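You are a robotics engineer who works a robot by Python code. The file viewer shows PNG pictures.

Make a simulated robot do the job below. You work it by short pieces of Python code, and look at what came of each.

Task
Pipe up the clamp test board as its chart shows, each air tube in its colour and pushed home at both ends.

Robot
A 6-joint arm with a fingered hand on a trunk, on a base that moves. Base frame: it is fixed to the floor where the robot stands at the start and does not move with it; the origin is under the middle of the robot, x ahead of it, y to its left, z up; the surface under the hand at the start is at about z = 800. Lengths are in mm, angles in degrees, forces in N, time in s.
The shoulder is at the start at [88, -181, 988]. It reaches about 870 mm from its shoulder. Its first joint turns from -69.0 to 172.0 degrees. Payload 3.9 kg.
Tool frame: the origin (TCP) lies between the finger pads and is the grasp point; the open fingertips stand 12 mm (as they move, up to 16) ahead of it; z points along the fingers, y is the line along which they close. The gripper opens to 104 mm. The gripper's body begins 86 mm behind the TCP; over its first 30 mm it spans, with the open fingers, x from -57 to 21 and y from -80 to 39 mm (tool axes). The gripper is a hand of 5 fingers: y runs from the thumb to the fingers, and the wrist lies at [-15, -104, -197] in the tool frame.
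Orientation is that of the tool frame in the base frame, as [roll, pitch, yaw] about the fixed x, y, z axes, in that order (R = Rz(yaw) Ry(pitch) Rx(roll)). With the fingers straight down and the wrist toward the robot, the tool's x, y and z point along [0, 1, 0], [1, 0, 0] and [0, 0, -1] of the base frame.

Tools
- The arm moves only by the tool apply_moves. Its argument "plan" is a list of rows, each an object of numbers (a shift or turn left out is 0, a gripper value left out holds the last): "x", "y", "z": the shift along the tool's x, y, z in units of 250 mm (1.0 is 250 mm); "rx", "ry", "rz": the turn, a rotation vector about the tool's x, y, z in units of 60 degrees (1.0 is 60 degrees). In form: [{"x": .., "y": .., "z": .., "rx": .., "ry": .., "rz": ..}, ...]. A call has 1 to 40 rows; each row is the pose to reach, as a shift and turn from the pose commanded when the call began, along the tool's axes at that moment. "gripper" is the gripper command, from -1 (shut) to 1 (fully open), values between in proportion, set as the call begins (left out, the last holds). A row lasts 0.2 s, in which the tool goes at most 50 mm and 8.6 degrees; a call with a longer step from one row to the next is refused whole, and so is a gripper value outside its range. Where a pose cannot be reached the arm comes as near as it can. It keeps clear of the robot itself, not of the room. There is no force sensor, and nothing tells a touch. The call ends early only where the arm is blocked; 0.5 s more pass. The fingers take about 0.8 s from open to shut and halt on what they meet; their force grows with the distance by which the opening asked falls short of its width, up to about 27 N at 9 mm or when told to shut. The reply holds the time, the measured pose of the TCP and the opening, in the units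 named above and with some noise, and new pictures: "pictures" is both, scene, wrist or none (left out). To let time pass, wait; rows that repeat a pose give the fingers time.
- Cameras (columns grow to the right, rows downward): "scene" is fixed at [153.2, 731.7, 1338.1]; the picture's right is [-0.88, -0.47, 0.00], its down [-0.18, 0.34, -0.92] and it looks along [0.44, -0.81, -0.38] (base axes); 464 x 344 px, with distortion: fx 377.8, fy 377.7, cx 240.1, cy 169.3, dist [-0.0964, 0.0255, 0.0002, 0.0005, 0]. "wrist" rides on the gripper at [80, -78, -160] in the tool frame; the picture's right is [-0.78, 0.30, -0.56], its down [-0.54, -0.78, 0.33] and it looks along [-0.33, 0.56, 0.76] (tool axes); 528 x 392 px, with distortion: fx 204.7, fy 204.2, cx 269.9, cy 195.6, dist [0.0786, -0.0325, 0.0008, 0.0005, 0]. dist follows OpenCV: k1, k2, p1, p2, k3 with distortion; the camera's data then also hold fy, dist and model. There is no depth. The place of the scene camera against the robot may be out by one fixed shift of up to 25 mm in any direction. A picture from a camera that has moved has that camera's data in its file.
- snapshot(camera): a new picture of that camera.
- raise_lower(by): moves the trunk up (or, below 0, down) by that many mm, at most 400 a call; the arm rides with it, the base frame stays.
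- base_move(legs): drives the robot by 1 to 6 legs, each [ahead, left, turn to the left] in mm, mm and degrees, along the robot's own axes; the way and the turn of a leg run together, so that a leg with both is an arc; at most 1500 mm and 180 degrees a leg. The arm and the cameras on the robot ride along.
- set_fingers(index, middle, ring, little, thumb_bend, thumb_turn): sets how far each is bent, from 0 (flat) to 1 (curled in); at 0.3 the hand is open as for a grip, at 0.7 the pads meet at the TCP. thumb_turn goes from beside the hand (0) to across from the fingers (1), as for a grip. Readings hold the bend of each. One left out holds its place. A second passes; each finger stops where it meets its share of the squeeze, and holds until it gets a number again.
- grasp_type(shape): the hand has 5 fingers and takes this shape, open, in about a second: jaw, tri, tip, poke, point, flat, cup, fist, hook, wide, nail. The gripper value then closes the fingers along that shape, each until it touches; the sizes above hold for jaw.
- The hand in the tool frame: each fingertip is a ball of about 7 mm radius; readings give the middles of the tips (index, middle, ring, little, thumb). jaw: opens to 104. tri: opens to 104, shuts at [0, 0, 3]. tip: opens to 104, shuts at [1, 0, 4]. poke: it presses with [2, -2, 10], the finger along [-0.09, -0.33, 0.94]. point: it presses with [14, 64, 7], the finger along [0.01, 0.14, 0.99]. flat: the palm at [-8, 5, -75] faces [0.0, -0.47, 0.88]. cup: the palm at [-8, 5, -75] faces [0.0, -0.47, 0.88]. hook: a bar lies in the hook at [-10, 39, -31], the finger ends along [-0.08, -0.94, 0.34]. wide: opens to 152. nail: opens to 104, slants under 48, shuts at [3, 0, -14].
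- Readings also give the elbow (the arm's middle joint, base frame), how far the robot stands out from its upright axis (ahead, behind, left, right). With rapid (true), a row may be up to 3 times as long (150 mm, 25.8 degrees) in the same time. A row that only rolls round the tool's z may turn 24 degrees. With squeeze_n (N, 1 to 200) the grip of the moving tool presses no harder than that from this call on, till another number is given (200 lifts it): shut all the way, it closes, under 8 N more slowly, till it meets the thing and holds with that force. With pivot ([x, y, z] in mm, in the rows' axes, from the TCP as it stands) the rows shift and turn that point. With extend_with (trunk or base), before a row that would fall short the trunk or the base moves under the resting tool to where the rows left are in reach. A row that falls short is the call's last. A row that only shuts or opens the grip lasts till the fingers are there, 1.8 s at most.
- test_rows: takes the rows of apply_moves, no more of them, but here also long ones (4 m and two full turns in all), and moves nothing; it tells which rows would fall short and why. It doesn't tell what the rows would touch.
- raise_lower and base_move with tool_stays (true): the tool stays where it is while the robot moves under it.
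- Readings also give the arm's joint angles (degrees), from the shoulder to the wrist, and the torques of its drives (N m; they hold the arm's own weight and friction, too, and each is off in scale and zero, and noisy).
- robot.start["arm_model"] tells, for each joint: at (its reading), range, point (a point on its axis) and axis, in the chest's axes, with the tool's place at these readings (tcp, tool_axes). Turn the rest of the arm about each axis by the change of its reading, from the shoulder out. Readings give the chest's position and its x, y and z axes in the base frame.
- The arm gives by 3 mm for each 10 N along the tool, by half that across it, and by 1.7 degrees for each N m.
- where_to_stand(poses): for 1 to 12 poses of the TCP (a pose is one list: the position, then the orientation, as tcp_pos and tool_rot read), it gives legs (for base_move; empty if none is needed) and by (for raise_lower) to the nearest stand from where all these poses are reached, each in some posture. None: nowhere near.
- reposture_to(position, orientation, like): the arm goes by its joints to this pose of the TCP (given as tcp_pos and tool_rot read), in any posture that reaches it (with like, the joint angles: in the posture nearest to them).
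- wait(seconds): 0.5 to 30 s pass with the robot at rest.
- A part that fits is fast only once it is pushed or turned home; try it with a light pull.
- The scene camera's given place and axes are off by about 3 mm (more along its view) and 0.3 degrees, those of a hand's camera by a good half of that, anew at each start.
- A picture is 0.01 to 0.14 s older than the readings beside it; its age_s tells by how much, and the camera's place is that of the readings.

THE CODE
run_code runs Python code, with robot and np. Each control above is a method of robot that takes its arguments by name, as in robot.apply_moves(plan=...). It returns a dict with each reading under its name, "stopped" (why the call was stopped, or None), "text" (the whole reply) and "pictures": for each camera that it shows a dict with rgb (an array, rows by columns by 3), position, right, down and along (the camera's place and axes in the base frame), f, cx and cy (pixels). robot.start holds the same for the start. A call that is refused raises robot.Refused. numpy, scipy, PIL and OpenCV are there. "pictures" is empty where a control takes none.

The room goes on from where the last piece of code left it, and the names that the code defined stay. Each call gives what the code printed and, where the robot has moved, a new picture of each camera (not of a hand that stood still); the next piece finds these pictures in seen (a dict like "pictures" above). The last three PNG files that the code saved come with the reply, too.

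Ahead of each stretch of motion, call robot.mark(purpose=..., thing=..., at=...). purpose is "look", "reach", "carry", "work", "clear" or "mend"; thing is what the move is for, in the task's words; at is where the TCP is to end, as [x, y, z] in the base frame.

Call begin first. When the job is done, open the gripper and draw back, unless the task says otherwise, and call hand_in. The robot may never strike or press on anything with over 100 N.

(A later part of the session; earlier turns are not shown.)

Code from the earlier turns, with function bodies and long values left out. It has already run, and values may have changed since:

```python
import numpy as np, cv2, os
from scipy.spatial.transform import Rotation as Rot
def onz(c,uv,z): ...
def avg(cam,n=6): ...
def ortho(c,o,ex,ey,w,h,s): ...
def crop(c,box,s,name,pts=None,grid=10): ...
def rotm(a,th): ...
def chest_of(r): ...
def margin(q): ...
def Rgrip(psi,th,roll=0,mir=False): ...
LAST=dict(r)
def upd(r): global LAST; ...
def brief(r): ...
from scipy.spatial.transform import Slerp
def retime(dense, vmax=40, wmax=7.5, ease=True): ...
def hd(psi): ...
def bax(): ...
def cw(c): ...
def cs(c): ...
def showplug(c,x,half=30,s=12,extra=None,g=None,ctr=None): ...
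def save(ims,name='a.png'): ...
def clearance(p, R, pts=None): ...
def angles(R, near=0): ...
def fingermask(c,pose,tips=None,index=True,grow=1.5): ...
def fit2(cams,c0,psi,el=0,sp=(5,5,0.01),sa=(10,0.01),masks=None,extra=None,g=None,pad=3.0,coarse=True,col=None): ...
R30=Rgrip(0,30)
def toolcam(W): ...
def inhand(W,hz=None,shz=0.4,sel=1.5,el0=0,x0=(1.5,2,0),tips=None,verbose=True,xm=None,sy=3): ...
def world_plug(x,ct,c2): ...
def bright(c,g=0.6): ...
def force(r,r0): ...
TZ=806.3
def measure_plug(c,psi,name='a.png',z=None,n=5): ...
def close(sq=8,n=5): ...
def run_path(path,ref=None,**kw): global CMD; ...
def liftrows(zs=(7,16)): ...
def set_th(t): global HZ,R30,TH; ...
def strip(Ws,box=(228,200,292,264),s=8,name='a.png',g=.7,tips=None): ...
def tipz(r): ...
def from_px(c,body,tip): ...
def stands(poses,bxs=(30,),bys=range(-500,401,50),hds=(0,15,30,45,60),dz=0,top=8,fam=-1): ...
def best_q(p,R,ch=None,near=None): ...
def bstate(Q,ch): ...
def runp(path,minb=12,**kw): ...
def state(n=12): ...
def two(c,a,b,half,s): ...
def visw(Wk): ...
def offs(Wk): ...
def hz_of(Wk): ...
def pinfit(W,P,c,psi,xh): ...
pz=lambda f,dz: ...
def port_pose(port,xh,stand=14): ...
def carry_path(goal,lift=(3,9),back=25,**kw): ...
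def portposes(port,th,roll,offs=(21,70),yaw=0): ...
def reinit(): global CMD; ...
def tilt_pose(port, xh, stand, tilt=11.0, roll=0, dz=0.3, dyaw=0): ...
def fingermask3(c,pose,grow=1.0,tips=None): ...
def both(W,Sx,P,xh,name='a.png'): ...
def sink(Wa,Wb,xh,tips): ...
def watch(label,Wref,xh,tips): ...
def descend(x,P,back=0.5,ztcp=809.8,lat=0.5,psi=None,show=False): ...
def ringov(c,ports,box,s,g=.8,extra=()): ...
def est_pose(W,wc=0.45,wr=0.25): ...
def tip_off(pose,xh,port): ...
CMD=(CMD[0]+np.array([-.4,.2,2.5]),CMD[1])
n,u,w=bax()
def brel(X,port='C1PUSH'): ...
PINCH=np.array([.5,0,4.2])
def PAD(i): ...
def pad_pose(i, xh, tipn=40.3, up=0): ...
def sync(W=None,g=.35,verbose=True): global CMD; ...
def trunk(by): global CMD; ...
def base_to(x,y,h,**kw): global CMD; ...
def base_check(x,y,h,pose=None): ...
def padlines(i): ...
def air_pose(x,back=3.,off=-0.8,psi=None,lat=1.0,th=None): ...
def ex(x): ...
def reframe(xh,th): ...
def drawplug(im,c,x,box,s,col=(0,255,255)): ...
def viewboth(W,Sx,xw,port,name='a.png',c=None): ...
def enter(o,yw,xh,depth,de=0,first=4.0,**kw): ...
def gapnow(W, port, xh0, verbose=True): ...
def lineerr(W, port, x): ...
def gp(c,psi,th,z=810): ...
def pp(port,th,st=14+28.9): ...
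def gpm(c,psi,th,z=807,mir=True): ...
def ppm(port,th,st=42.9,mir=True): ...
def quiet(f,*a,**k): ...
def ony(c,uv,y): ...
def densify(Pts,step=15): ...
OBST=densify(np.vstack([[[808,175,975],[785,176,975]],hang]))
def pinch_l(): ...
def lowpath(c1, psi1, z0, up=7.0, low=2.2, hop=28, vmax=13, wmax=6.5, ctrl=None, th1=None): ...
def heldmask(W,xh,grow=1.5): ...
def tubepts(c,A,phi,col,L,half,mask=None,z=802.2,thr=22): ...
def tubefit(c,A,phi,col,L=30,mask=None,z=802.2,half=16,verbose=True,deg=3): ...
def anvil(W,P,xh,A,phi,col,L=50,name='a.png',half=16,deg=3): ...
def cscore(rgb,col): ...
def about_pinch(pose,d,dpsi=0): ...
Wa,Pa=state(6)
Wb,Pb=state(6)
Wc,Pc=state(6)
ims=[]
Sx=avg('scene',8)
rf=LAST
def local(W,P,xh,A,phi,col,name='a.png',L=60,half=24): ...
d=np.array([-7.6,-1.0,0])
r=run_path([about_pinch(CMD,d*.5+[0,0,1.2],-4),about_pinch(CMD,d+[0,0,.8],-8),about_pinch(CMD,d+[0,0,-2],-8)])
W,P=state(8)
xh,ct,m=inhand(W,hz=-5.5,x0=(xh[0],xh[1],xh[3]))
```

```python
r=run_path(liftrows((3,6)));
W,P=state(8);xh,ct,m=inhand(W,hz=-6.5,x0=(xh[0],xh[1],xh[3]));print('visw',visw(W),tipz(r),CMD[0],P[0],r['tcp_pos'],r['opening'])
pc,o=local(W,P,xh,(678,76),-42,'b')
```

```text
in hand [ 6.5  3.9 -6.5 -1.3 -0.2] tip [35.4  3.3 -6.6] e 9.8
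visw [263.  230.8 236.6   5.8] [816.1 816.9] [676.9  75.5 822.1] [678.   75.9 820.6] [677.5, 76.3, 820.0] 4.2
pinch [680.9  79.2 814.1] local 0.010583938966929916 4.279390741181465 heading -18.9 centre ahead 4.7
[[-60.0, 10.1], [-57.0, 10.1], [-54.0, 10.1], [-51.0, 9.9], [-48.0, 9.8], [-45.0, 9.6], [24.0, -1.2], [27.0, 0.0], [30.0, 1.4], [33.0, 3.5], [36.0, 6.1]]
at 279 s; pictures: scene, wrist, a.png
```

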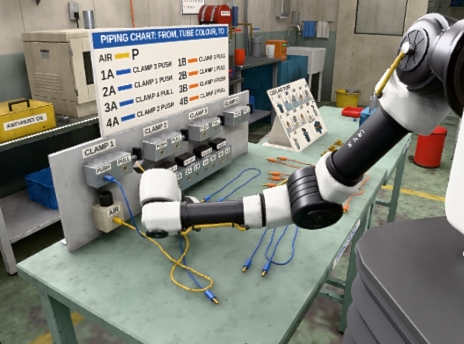

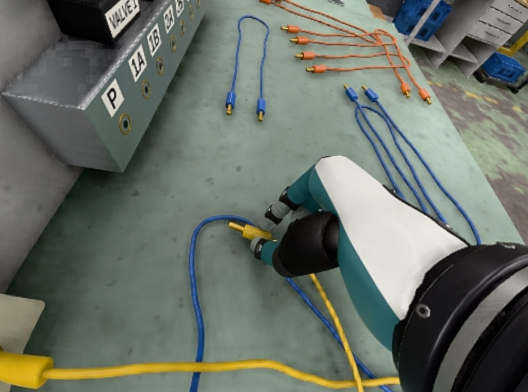

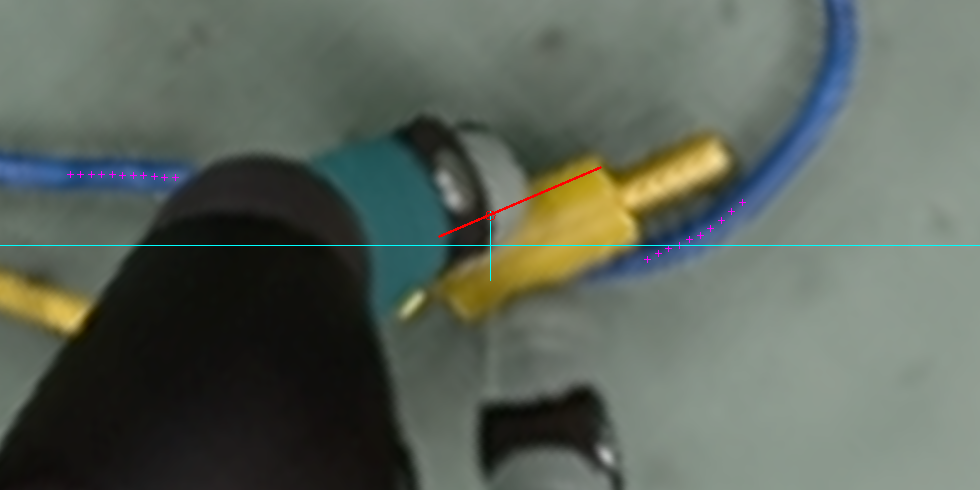

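```python
d=np.array([-6.6,2.2,0])
r=run_path([about_pinch(CMD,d*.55,-4),about_pinch(CMD,d,-7),about_pinch(CMD,d+[0,0,-3],-7),about_pinch(CMD,d+[0,0,-5.5],-7)])
W,P=state(8);xh,ct,m=inhand(W,hz=-6.5,x0=(xh[0],xh[1],xh[3]));print('visw',visw(W),tipz(r),CMD[0],P[0],r['tcp_pos'],r['opening'])
pc,o=local(W,P,xh,(678,76),-42,'b')
```

```text
in hand [ 6.7  3.8 -6.5 -0.  -0.2] tip [35.6  3.8 -6.6] e 9.8
visw [263.  230.8 236.6   5.8] [812.8 813.6] [670.3  77.9 816.6] [670.7  80.  816.7] [671.8, 79.4, 816.7] 4.2
pinch [673.9  82.8 810.2] local -7.6041348790371135 2.3084466072661938 heading -24.5 centre ahead 5.0
[[-60.0, 13.8], [-57.0, 13.8], [-54.0, 13.5], [10.5, -6.6], [15.0, -6.4], [18.0, -6.0], [21.0, -5.4], [24.0, -4.0], [27.0, -2.6], [30.0, -0.6], [33.0, 1.6]]
at 280 s; pictures: scene, wrist, a.png
```

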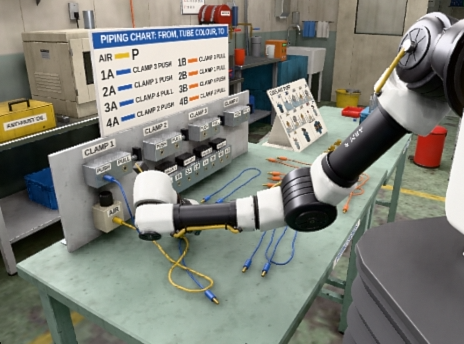

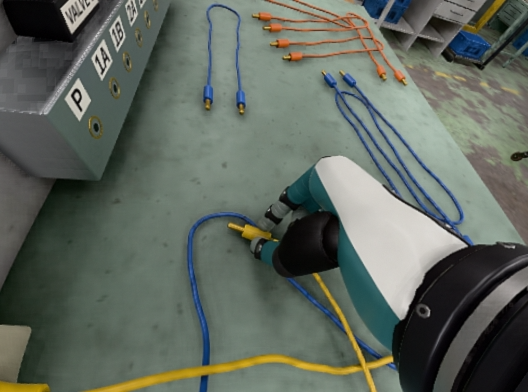

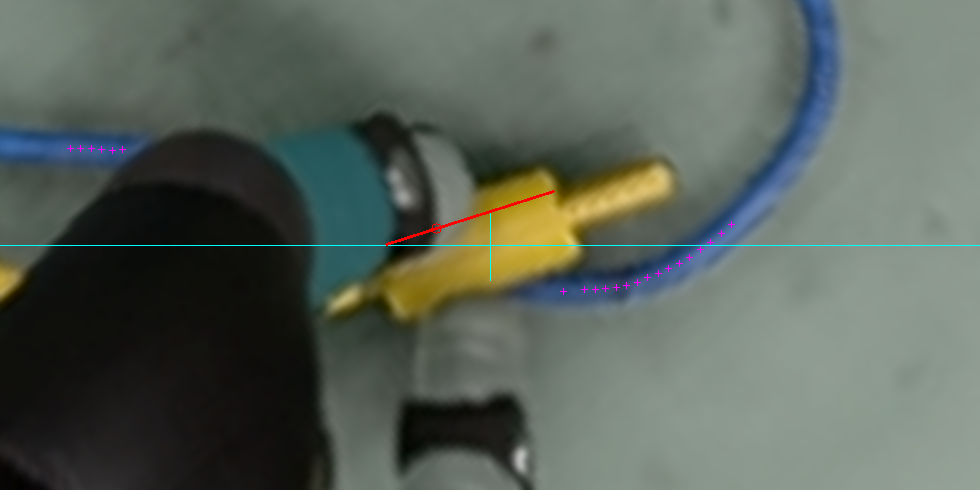

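```python
d=np.array([18.6,11.0,0])
robot.mark(purpose='mend',thing='grip the yellow plug anew, lower',at=(CMD[0]+d-[0,0,7]).round(0).tolist())
r=run_path([about_pinch(CMD,d*.3+[0,0,3],4),about_pinch(CMD,d*.7+[0,0,3],10),about_pinch(CMD,d,14),about_pinch(CMD,d+[0,0,-3.5],14)])
W,P=state(6);Ws=[W];print(r['tcp_pos'],CMD[0],visw(W))
r=run_path(liftrows((0,0,-1)),gripper=-0.66);rf=r;W,P=state(6);Ws.append(W);print(r['tcp_pos'],P[0],CMD[0],r['opening'],r['fingertips'][0],r['fingertips'][4])
for k in range(4):
    r=run_path(liftrows((-1.5,)));W,P=state(6);Ws.append(W)
    print('cmd %.1f'%CMD[0][2],'meas',r['tcp_pos'][2],'cam %.1f'%P[0][2],'tips',r['fingertips'][0],r['fingertips'][4],'F',force(r,rf),'rot',r['tool_rot'])
    if force(r,rf)[2]<-7:break
strip(Ws,box=(228,195,292,270),s=4)
```

```text
[689.2, 88.9, 813.6] [689.   88.4 813.1] [263.  230.5 236.2   5.7]
[690.1, 89.2, 811.5] [688.8  89.1 810.1] [689.   88.4 812.1] 17.4 [1.1, 11.1, 2.4] [0.8, -10.7, 1.6]
cmd 810.6 meas 811.2 cam 812.6 tips [-0.7, 15.9, 3.5] [0.8, -15.9, 3.9] F [ 0.3  0.6 -4.7] rot [-179.7, -22.4, -11.1]
cmd 809.1 meas 812.8 cam 812.1 tips [0.8, 14.5, 2.3] [0.8, -15.2, 1.9] F [ 0.4  0.5 -5.1] rot [-179.6, -22.4, -10.9]
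cmd 807.6 meas 813.3 cam 812.3 tips [0.7, 15.6, 3.8] [0.4, -16.7, 2.9] F [ 0.5  0.3 -8.1] rot [-179.6, -22.5, -11.0]
at 286 s; pictures: scene, wrist, a.png
```

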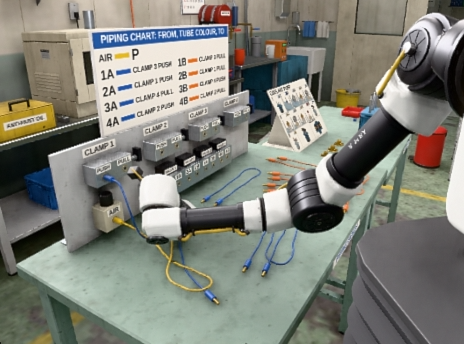

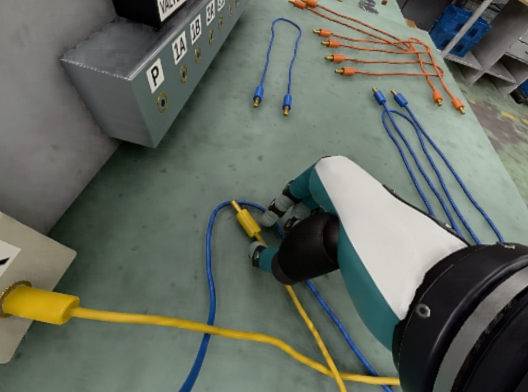

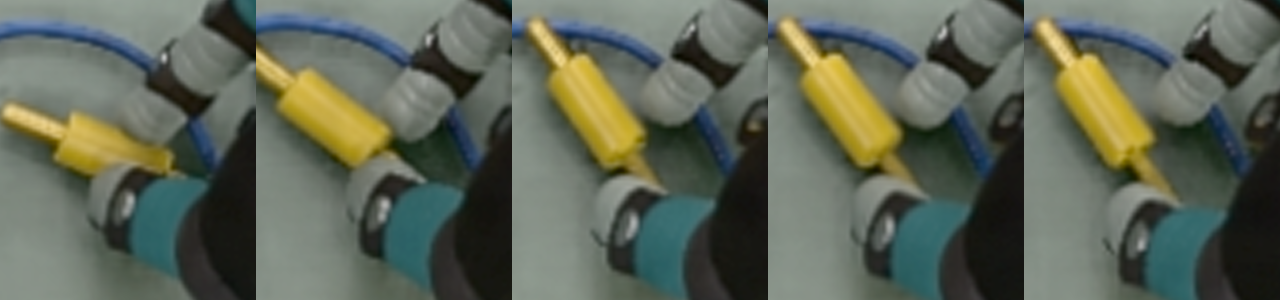

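```python
c,ps=from_px(cw(W),(248,223),(234,201));x,sd,e=fit2([cw(W)],[c[0],c[1],TZ],ps,masks=[fingermask(cw(W),P)]);print(x,e)
x_,sd,e=fit2([cw(W)],x[:3],x[3],sp=(5,5,5),sa=(10,10),masks=[fingermask(cw(W),P)]);print(x_,sd,e)
xy=x
for px,pt in [((287,107),(286,116)),((257,99),(255,108))]:
    c,ps=from_px(cw(W),px,pt);xd,sd,e=fit2([cw(W)],[c[0],c[1],TZ],ps);print('D',xd,e)
save([showplug(bright(cw(W),.8),x,30,10)],'a.png')
for dz in (0,-60,-100):
    print(dz);stands([gp(xy,-38,25),gp((684,-125),-48,25,822),gp((684,-125),-48,25,840),pp('P',27),pp('P',27,12)],bxs=(30,50),bys=range(100,301,25),hds=(10,15,20,25,30,35,40),dz=dz,top=4)
```

```text
[707.   81.6 806.3 -45.3  -0. ] 8.049734365569838
[706.9  80.2 803.4 -45.4  -0.3] [0.1 0.5 1.  0.6 1.6] 7.874623088204641
D [ 683.8 -124.2  806.3   89.6    0. ] 7.287780593872029
D [ 728.  -124.4  806.3   89.5    0. ] 7.228002492283886
0
(50, 275, 35) [13. 15. 14. 30. 35.] q7 [159. 157. 156. 128. 126.]
(50, 300, 35) [15. 13. 16. 32. 34.] q7 [157. 155. 155. 128. 126.]
(50, 250, 35) [12. 14. 11. 29. 35.] q7 [160. 158. 157. 128. 127.]
(50, 300, 40) [12. 12. 11. 30. 32.] q7 [159. 160. 161. 135. 131.]
-60
(50, 300, 25) [12. 16. 13. 29. 35.] q7 [151. 147. 146. 115. 116.]
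(30, 300, 30) [13. 12. 14. 29. 31.] q7 [152. 148. 147. 118. 118.]
(30, 275, 30) [13. 15. 11. 28. 32.] q7 [154. 150. 148. 119. 118.]
(50, 300, 20) [13. 11. 15. 33. 30.] q7 [153. 147. 145. 113. 115.]
-100
(50, 300, 15) [12. 11. 15. 31. 29.] q7 [150. 144. 142. 109. 111.]
(30, 300, 25) [11. 14. 12. 27. 32.] q7 [148. 144. 143. 112. 113.]
(50, 300, 20) [10. 13. 11. 27. 33.] q7 [147. 143. 141. 110. 111.]
(30, 275, 25) [11. 12.  9. 26. 32.] q7 [150. 145. 144. 113. 114.]
at 286 s; pictures: a.png
```

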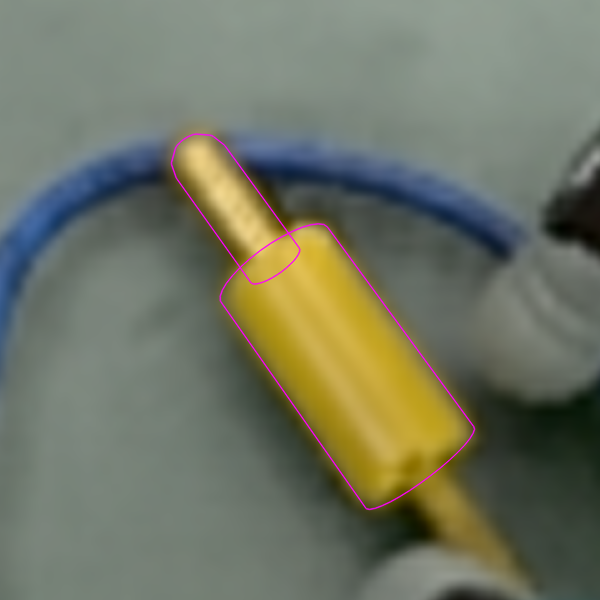

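```python
bl=onz(cw(W),[(222,206),(235,202.5),(247,204),(258,207),(266,212),(275,221),(280,232),(282,238)],802.2);print(bl[:,:2].round(0).tolist())
set_th(25)
for h in (-35,-42):
    c=xy[:3]-1.5*hd(xy[3]);print(h,'index',(c+17*hd(h-90))[:2],np.linalg.norm(densify(bl,2)[:,:2]-(c+17*hd(h-90))[:2],axis=1).min())
for ps in [gp(xy,-35,25),gp(xy,-40,25),gp((684,-125),-48,25,822),gp((684,-125),-52,25,822),gp((684,-125),-52,25,835),pp('P',25),pp('P',25,14)]:
    q=best_q(*ps);P_,R_,b_,h_,sv_,C_,rad_=bstate(q[None],chest_of(LAST));print(q.round(0),'mg',round(margin(q)),'sv',sv_.round(0),'board',b_.round(0),'tube',(np.linalg.norm(C_[0][:,None]-OBST[None],axis=2)-rad_[:,None]).min().round(0))
```

```text
[[735.0, 68.0], [724.0, 61.0], [711.0, 59.0], [700.0, 60.0], [690.0, 64.0], [680.0, 72.0], [673.0, 83.0], [671.0, 89.0]]
-35 index [696.2  68.7] 6.600657627682864
-42 index [694.6  70. ] 7.161850351388245
[ 34.  25.   0.  38. -17. -96. 156.] mg 16 sv [45.] board [36.] tube 12.0
[ 40.  25.   0.  30. -18. -95. 160.] mg 12 sv [32.] board [30.] tube 5.0
[ 31.  43.   0.  25.  -2. -86. 154.] mg 18 sv [18.] board [36.] tube 69.0
Traceback (most recent call last):
  File "code194", line 6, in <module>
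    q=best_q(*ps);P_,R_,b_,h_,sv_,C_,rad_=bstate(q[None],chest_of(LAST));print(q.round(0),'mg',round(margin(q)),'sv',sv_.round(0),'board',b_.round(0),'tube',(np.linalg.norm(C_[0][:,None]-OBST[None],axis=2)-rad_[:,None]).min().round(0))
                                                 ~^^^^^^
TypeError: 'NoneType' object is not subscriptable
at 286 s; pictures: none, as the robot has not moved
```

```python
psi=-38;R_=Rgrip(psi,25);pf=(R30@PINCH)[0]
pg=np.r_[xy[:2],0]-pf*hd(psi)-2.0*hd(xy[3])-0.3*hd(psi+90);pg[2]=810.3;pg[:2]+=0.6*(CMD[0]-P[0])[:2]
a_=(CMD[0]+[0,0,9],CMD[1]);sl=Slerp([0,1],Rot.from_matrix([CMD[1],R_]))
path=[a_]+[(a_[0]+(pg+[0,0,8]-a_[0])*f,sl(f).as_matrix()) for f in (.25,.5,.75,1)]+[(pg+[0,0,3],R_)]
robot.mark(purpose='mend',thing='grip the yellow plug anew',at=pg.round(0).tolist())
r=runp(path,gripper=-0.55)
x,W,P=measure_plug(xy[:2],xy[3])
Rl=rotm(w,np.radians(psi));print('plug in the level frame',Rl.T@(x[:3]-P[0]))
```

```text
rows 6 ikerr 0.0 margin 14 sv 42 dq 10 board 35 table 17 q end [ 36.  25.   0.  36. -17. -97. 158.]
t 287.3 tcp [703.7, 84.5, 813.6] rot [-179.4, -24.9, -38.1] open 23.0 stopped None
  q [34.6, 25.5, 0.0, 39.0, -16.2, -98.2, 157.8] base [24.3, 301.2, 39.8] trunk [-384.0, 73.0]
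  bend [0.6, 0.93, 0.95, 0.96, 0.61, 1.0] tips [[0.0, 18.3, 4.4], [-7.7, -4.5, -46.6], [-25.5, -7.0, -55.9], [-35.8, -8.6, -62.0], [-0.9, -19.7, 3.0]]
plug [708.3  80.3 806.3 -50.4  -0. ] e 8.9 hand [703.9  84.5 812.6]
plug in the level frame [ 6.  -0.6 -6.3]
at 287 s; pictures: scene, wrist, a.png
```

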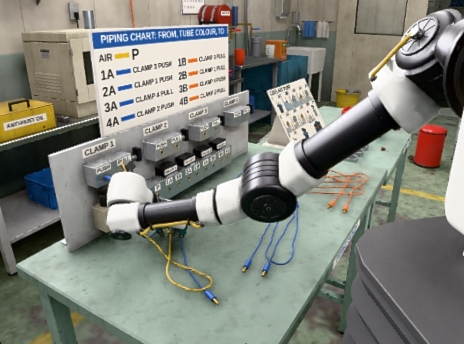

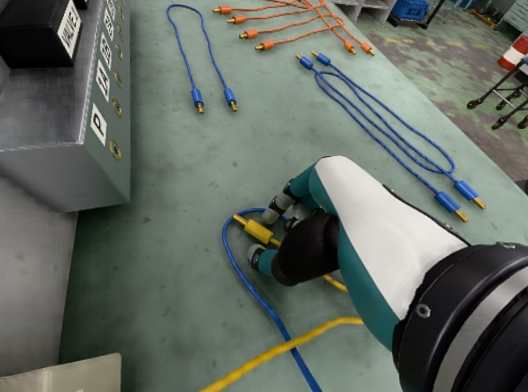

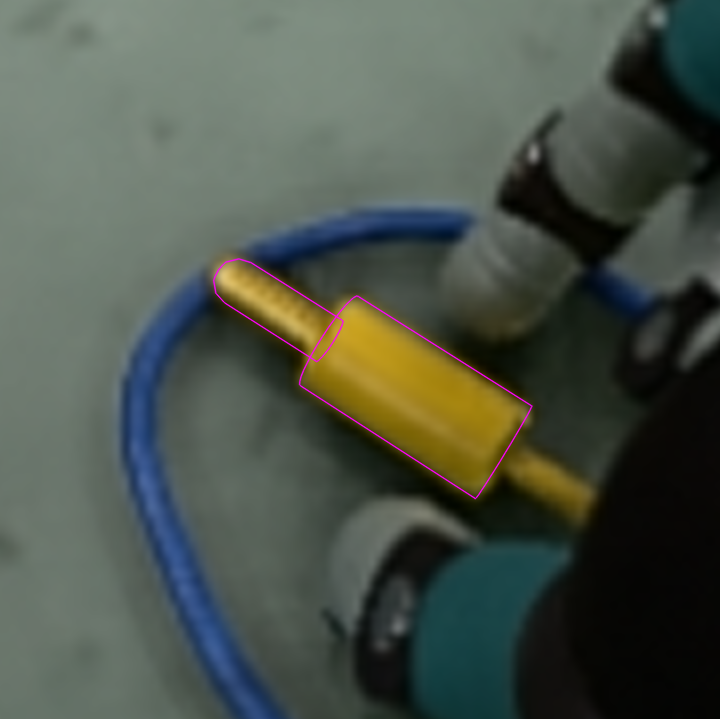

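```python
r=run_path([(CMD[0]+1.0*hd(psi)+0.8*hd(psi-90)+[0,0,z],CMD[1]) for z in (-2,-3.6)])
r=close(8,6)
W,P=state(8);xh,ct,m=inhand(W,hz=806.35-P[0][2],x0=(5,2,-5));print('visw',visw(W),tipz(r));W0=W
xD=np.array([683.8,-124.2,806.35,89.6,0])
pl=R30.T@pinch_l();R_=Rgrip(-44,25);goal=(np.r_[xD[:2],0]-R_@pl,R_);goal[0][2]=811.8+12.7+7
pre=liftrows((2.5,5,9,15));dense=[(pre[-1][0]+(goal[0]-pre[-1][0])*f+[0,0,8*np.sin(np.pi*min(1,f*1.0))**.5 if 0<f<1 else 0]-25*np.sin(np.pi*f)*np.array([1,0,0]),Slerp([0,1],Rot.from_matrix([CMD[1],R_]))(f).as_matrix()) for f in np.linspace(0,1,60)]
path=pre+retime(dense,20,6)
robot.mark(purpose='carry',thing='free plug of the yellow air tube',at=goal[0].round(0).tolist())
r=runp(path)
W,P=state(8);xh,ct,m=inhand(W,hz=xh[2],x0=(xh[0],xh[1],xh[3]));print('visw',visw(W),tipz(r),P[0],CMD[0])
xa,sd,e=pinfit(W,P,xD[:2],xD[3],xh);X,d=world_plug(xh,toolcam(W),cw(W));print('anvil',xa,sd,e,'held',X)
save([two(cw(W),xa,np.r_[X,np.degrees(np.arctan2(d[1],d[0])),0],45,9)],'a.png')
```

```text
t 289.8 tcp [706.9, 84.5, 812.1] rot [-179.5, -25.1, -38.0] open 2.2 stopped None
  q [35.2, 25.6, 0.0, 37.8, -16.4, -97.4, 158.0] base [24.3, 301.2, 39.8] trunk [-384.0, 73.0]
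  bend [0.66, 0.97, 0.99, 1.0, 0.68, 1.0] tips [[1.2, 8.2, 4.8], [-8.3, -4.1, -52.9], [-24.8, -7.3, -61.3], [-36.1, -6.8, -66.6], [1.8, -12.3, 3.8]]
in hand [ 5.2  2.6 -5.7 -8.3 -0.2] tip [33.8 -1.5 -5.8] e 9.8
visw [263.  229.6 236.6   7. ] [808.2 809.5]
rows 17 ikerr 0.0 margin 9 sv 34 dq 5 board 35 table 16 q end [ 20.  45.   0.  41.   4. -91. 153.]
t 294.1 tcp [683.2, -123.8, 830.2] rot [-179.9, -24.9, -43.6] open 3.3 stopped None
  q [18.3, 45.8, 0.0, 44.0, 5.3, -92.7, 154.3] base [24.3, 301.2, 39.8] trunk [-384.0, 73.0]
  bend [0.66, 0.98, 1.0, 1.0, 0.67, 1.0] tips [[1.2, 8.2, 4.8], [-7.6, -2.7, -54.9], [-25.6, -4.8, -62.8], [-36.0, -6.1, -67.9], [0.0, -13.1, 2.7]]
in hand [ 5.   2.8 -5.7 -4.5  0.1] tip [33.8  0.6 -5.6] e 9.2
visw [261.5 229.  236.4   7.4] [826.3 827.8] [ 681.3 -122.5  829.3] [ 680.1 -123.5  831.5]
anvil [ 683.7 -124.2  806.3   89.6   -0. ] [4.4 5.  0.  1.  0. ] 0.991461044614607 held [ 686.9 -123.9  823.6]
at 294 s; pictures: scene, wrist, a.png
```

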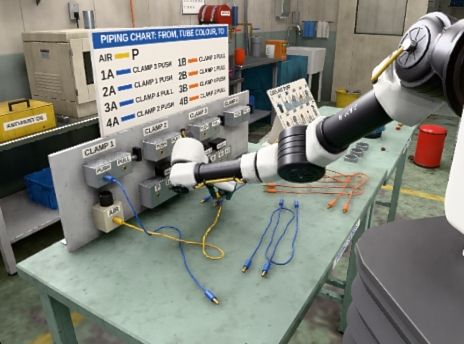

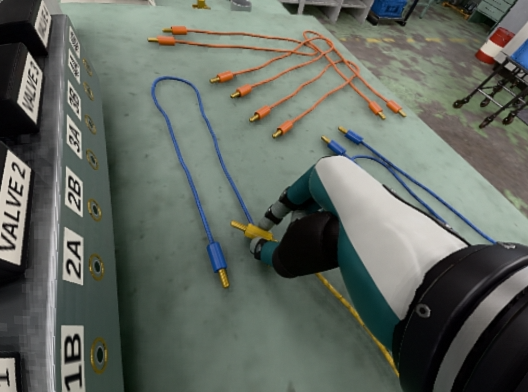

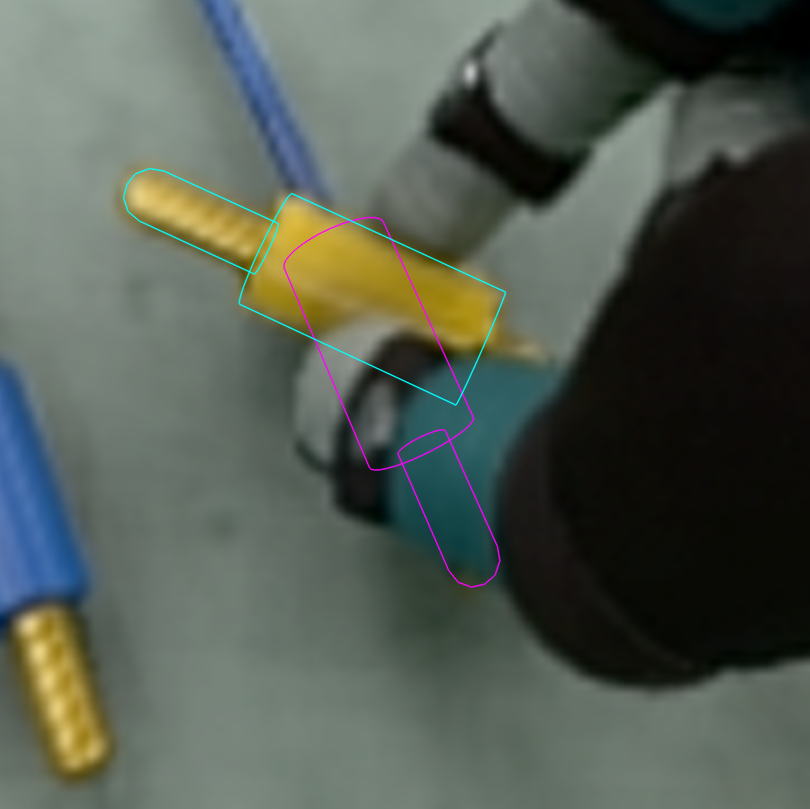

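```python
xf,sd,e=fit2([cw(W)],[728,-124.4,TZ],89.5);print('far plug',xf,e)
A_,o=tubepts(cw(W),(683.8,-150),90,'b',12,8,heldmask(W,xh,.8),thr=14);print('anvil tube',o.round(1).tolist()[::3])
pin=P[0]+P[1]@R30.T@pinch_l();pc=X+((pin-X)@d)*d;ax=683.8+(xf[0]-728.0);print('pinch',pc,'anvil x',ax)
dx=ax+0.5-pc[0];dy=(-124.2+xf[1]+124.4)-pc[1]
robot.mark(purpose='work',thing='seat the yellow plug deeper in the pinch',at=(CMD[0]+[dx,dy,-9]).round(0).tolist())
r=run_path([(CMD[0]+[dx,dy,z],CMD[1]) for z in (-2,-4.2)]);Wa,Pa=state(6);print(r['tcp_pos'],Pa[0],visw(Wa),r['fingertips'][0],r['fingertips'][4])
r=upd(robot.apply_moves(plan=[dict(x=0)]*4,gripper=-1,squeeze_n=1));Wb,Pb=state(6);print(r['tcp_pos'],r['fingertips'][0],r['fingertips'][4],visw(Wb));rf=r
r=run_path(liftrows((-1.2,-2.4)));Wc,Pc=state(6);print(r['tcp_pos'],Pc[0],r['fingertips'][0],r['fingertips'][4],visw(Wc),force(r,rf))
strip([W,Wa,Wb,Wc],box=(222,200,292,280),s=5)
```

```text
far plug [ 727.6 -123.9  806.3   89.8   -0. ] 5.269085221498247
anvil tube [[-12.0, 0.9, 4.8], [-7.5, 1.1, 4.8], [-3.0, 1.1, 4.8], [1.5, 1.2, 4.5]]
pinch [ 685.  -121.8  823.6] anvil x 683.4228823341657
[680.0, -124.7, 825.5] [ 679.1 -126.4  825.6] [263.  229.7 237.1   7.4] [1.2, 8.2, 4.8] [0.0, -13.1, 2.7]
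[680.0, -124.6, 825.4] [0.8, 10.0, 4.8] [1.1, -13.0, 4.4] [267.5 231.9 239.1   7.2]
[680.5, -125.3, 825.6] [ 679.1 -123.7  824.4] [0.8, 10.0, 4.8] [0.9, -13.0, 2.9] [267.5 231.4 239.4   8. ] [ 0.3 -0.5 -4. ]
at 297 s; pictures: scene, wrist, a.png
```

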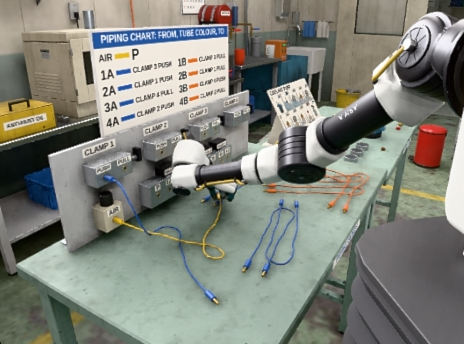

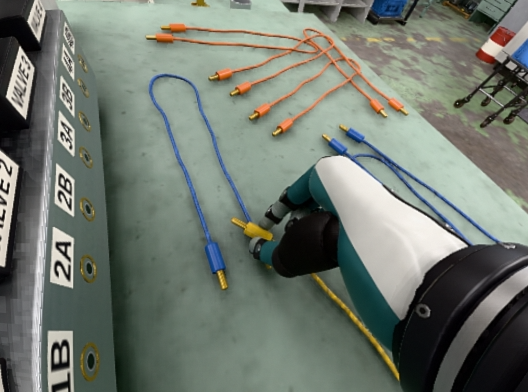

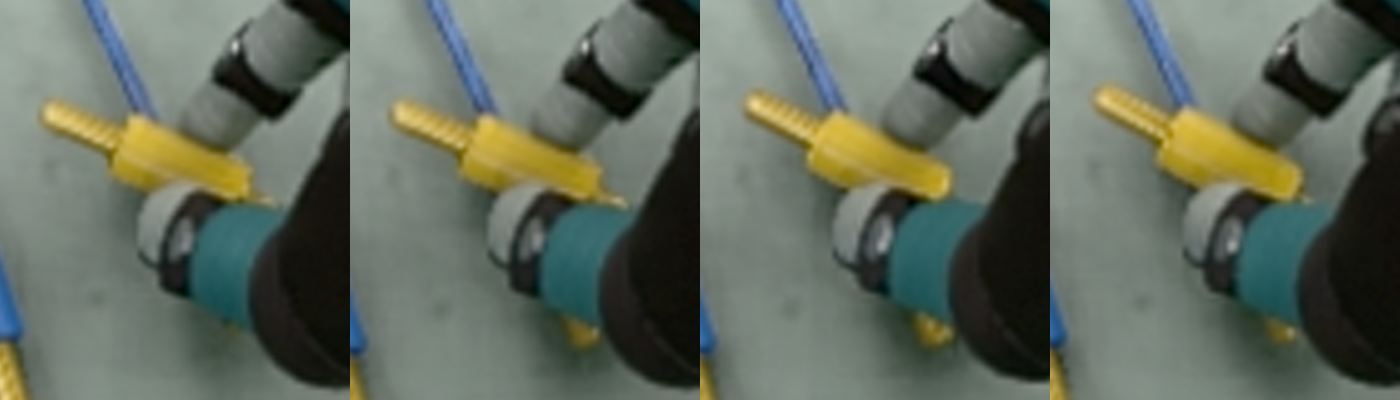

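```python
Sx=avg('scene',14);W,P=state(10)
x1,ct,m=inhand(W,hz=-5.0,x0=(5,2.8,-5),el0=12,sel=30)
x2,xw=both(W,Sx,P,x1)
crop(bright(cs(Sx),.8),(195,185,235,220),24,'b.png',None,10);
```

```text
in hand [ 5.6  2.5 -5.  -4.1 14.7] tip [33.5  0.5  2.3] e 8.9
both: in hand [ 5.8  0.7 -9.1 -3.8 14.4] sd [0.2 0.3 0.9 1.  2.2] tip [33.7 -1.2 -1.9] e 8.9
at 297 s; pictures: a.png, b.png
```

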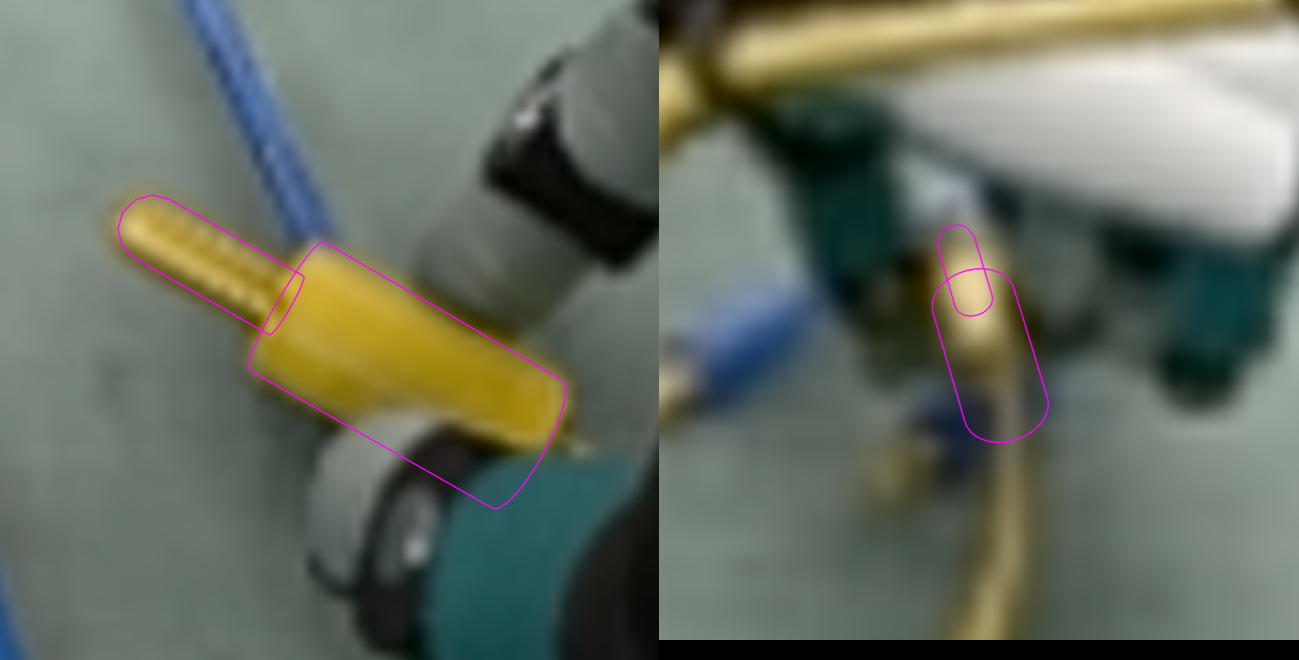

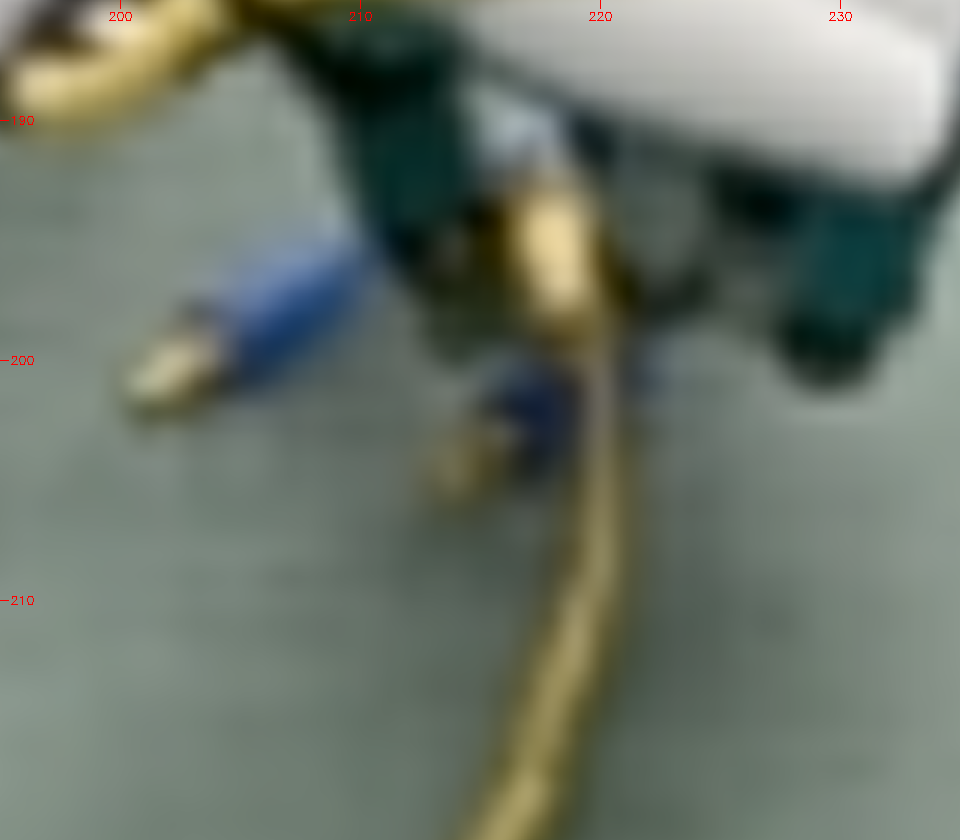

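```python
f_=hd(-40)
r=run_path([(CMD[0]+f_*a+[0,0,z],CMD[1]) for a,z in ((2.5,0),(5,-.8),(6,-2.0))]);Wd,Pd=state(8);print(r['tcp_pos'],Pd[0],CMD[0],r['fingertips'][0],r['fingertips'][4],visw(Wd),force(r,rf))
x1,ct,m=inhand(Wd,hz=-4.0,x0=(5,2.5,-4),el0=8,sel=30)
strip([Wb,Wc,Wd],box=(222,200,292,280),s=6)
```

```text
[686.5, -127.7, 823.8] [ 686.  -128.7  823.5] [ 683.6 -129.2  822.9] [0.8, 10.0, 4.8] [1.7, -13.6, 4.6] [257.  226.8 234.4   7.6] [-0.1 -0.2 -3.9]
in hand [ 5.4  3.2 -4.   9.  26.8] tip [30.9  7.2  9. ] e 12.0
at 297 s; pictures: scene, wrist, a.png
```

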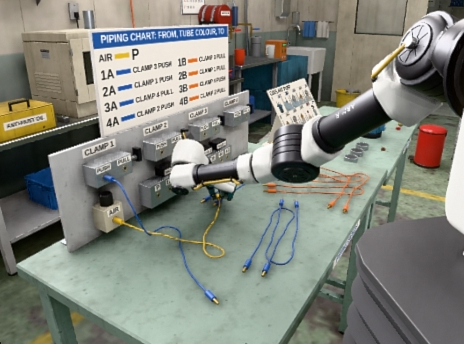

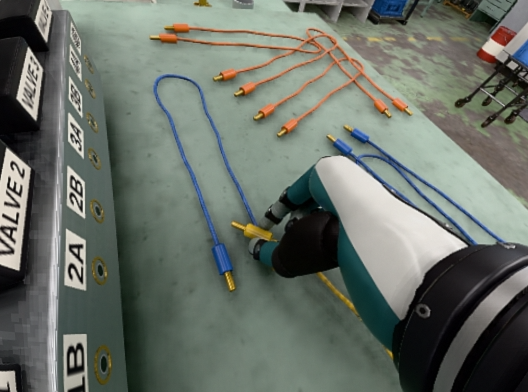

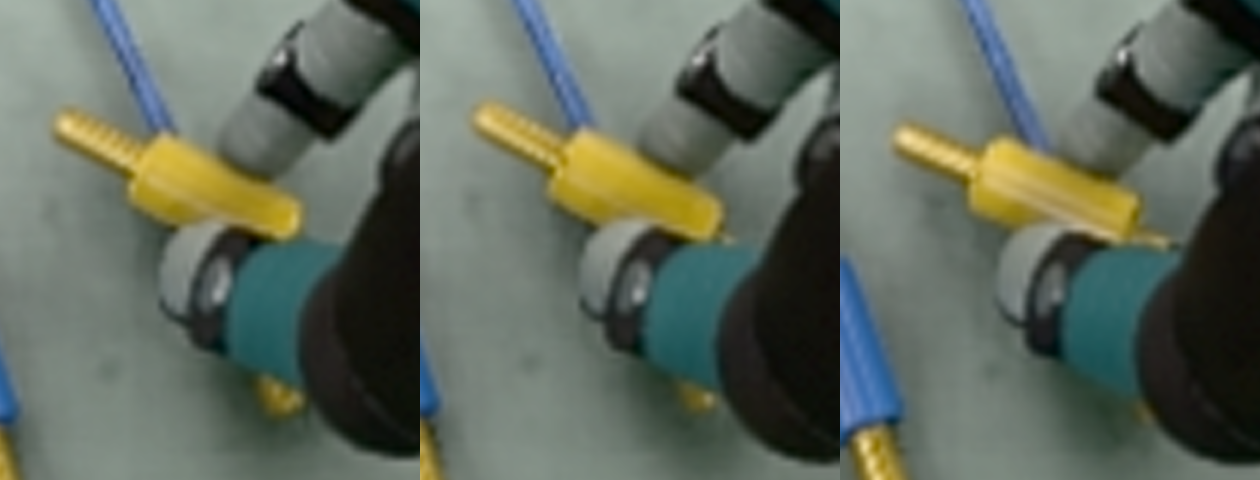

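```python
r=run_path(liftrows((-1.0,-2.0,-3.0)));We,Pe=state(8);print(r['tcp_pos'],Pe[0],CMD[0],r['fingertips'][0],r['fingertips'][4],visw(We),force(r,rf))
x1,ct,m=inhand(We,hz=819.05-Pe[0][2],x0=(5,2.,-4),el0=0,sel=1)
strip([Wa,Wd,We],box=(222,200,292,280),s=6)
```

```text
[685.4, -128.3, 819.3] [ 685.4 -129.   819.7] [ 683.6 -129.2  819.9] [1.8, 9.4, 4.6] [0.7, -13.0, 2.8] [261.5 226.2 235.8   9.6] [ 0.8  0.5 -3.5]
in hand [ 4.7  2.6 -0.7  1.5 -0.1] tip [33.6  3.4 -0.7] e 10.0
at 298 s; pictures: scene, wrist, a.png
```

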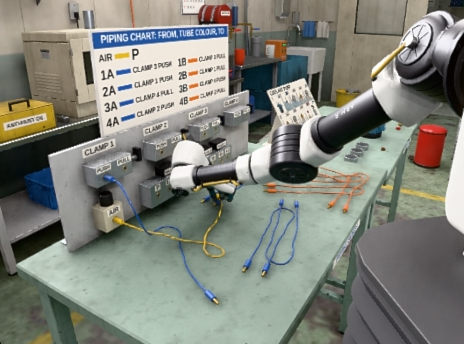

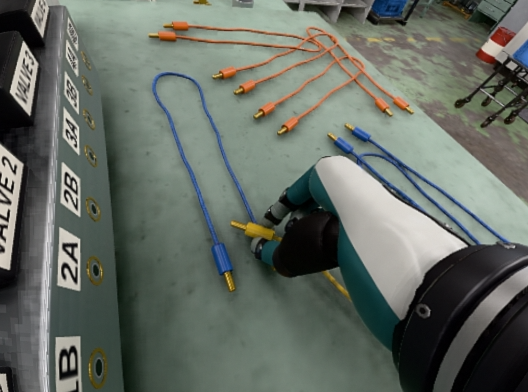

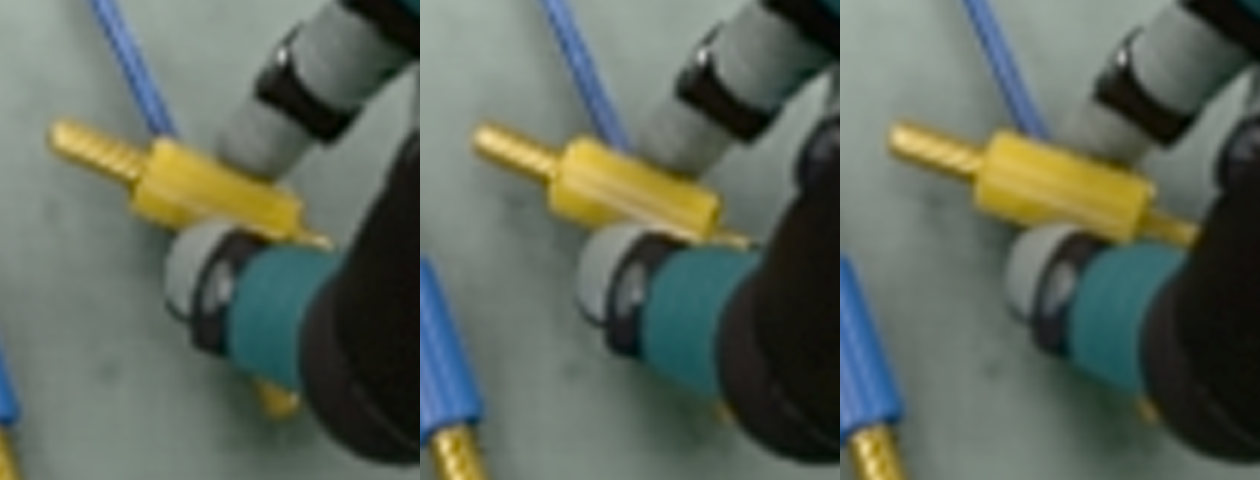

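```python
r=close(8,4)
def inhand_el(W,hz,x0,els=(-24,-18,-12,-6,0,6,12,18),show=True):
    c=toolcam(W);m=fingermask(c,(np.zeros(3),R30),None,grow=1.0);out=[]
    for el in els:
        x,sd,e=fit2([c],[x0[0],x0[1],hz],x0[2],el,sp=(6,3,.05),sa=(10,.01),masks=[m]);out.append(np.r_[x,e])
    o=np.array(out)
    if show:print(o.round(2))
    return o
W,P=state(8);print(visw(W));o=inhand_el(W,-1.5,(4.7,2.6,1))
xh=np.r_[o[3,:5]]
goal=tilt_pose('P',xh,24,tilt=0,dz=0)
print('goal',goal[0],angles(goal[1],0),clearance(*goal))
```

```text
t 300.1 tcp [686.6, -128.4, 819.2] rot [-179.7, -24.9, -43.7] open 1.0 stopped None
  q [22.5, 44.5, 0.0, 36.4, 2.2, -88.1, 153.1] base [24.3, 301.2, 39.8] trunk [-384.0, 73.0]
  bend [0.68, 1.0, 1.0, 1.0, 0.69, 1.0] tips [[1.0, 6.2, 3.2], [-8.6, -3.9, -58.4], [-24.9, -6.5, -63.9], [-36.2, -7.1, -69.5], [1.0, -8.7, 3.9]]
[263.  225.5 233.1   7.6]
[[  5.8   0.8  -1.5 -13.3 -24.   13.5]
 [  5.7   0.8  -1.5 -10.3 -18.   12. ]
 [  5.5   0.9  -1.5  -7.6 -12.   10.4]
 [  5.2   0.9  -1.5  -5.1  -6.    9.3]
 [  5.2   0.8  -1.5  -2.2   0.    8.9]
 [  5.4   0.8  -1.5   0.5   6.    9.4]
 [  5.3   0.9  -1.5   2.8  12.    9.1]
 [  5.3   0.9  -1.5   5.6  18.    9.3]]
goal [746.1   4.9 856.2] [ 2.4 31.  -0.5] (np.float64(45.654037182597634), np.float64(60.165782219352536))
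at 300 s; pictures: scene, wrist
```

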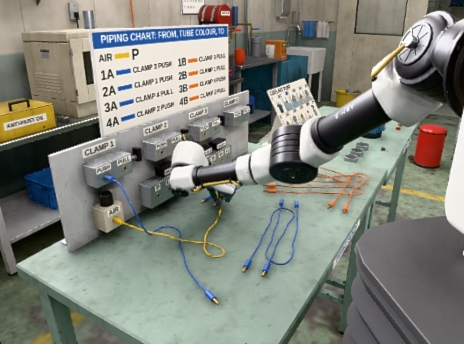

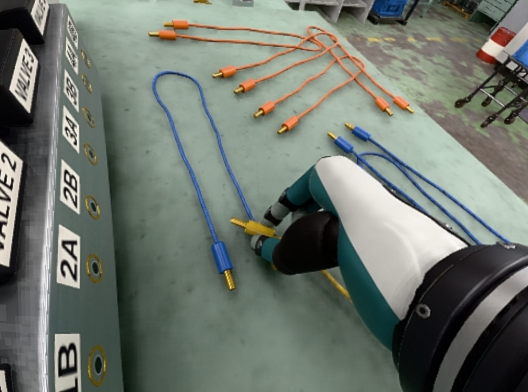

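```python
strip([Wa,We,W],box=(226,200,292,266),s=8,tips=[[[1.2,8.2,4.8],0,0,0,[0,-13.1,2.7]],[[1.8,9.4,4.6],0,0,0,[.7,-13,2.8]],LAST['fingertips']])
Sx=avg('scene',14);crop(bright(cs(Sx),.7),(195,182,235,217),24,'b.png',None,10);
for k in range(3):
    r=robot.snapshot(camera='wrist');print({k_:v for k_,v in r.items() if k_ in('opening','fingertips','bend')})
```

```text
{}
{}
{}
at 300 s; pictures: a.png, b.png
```

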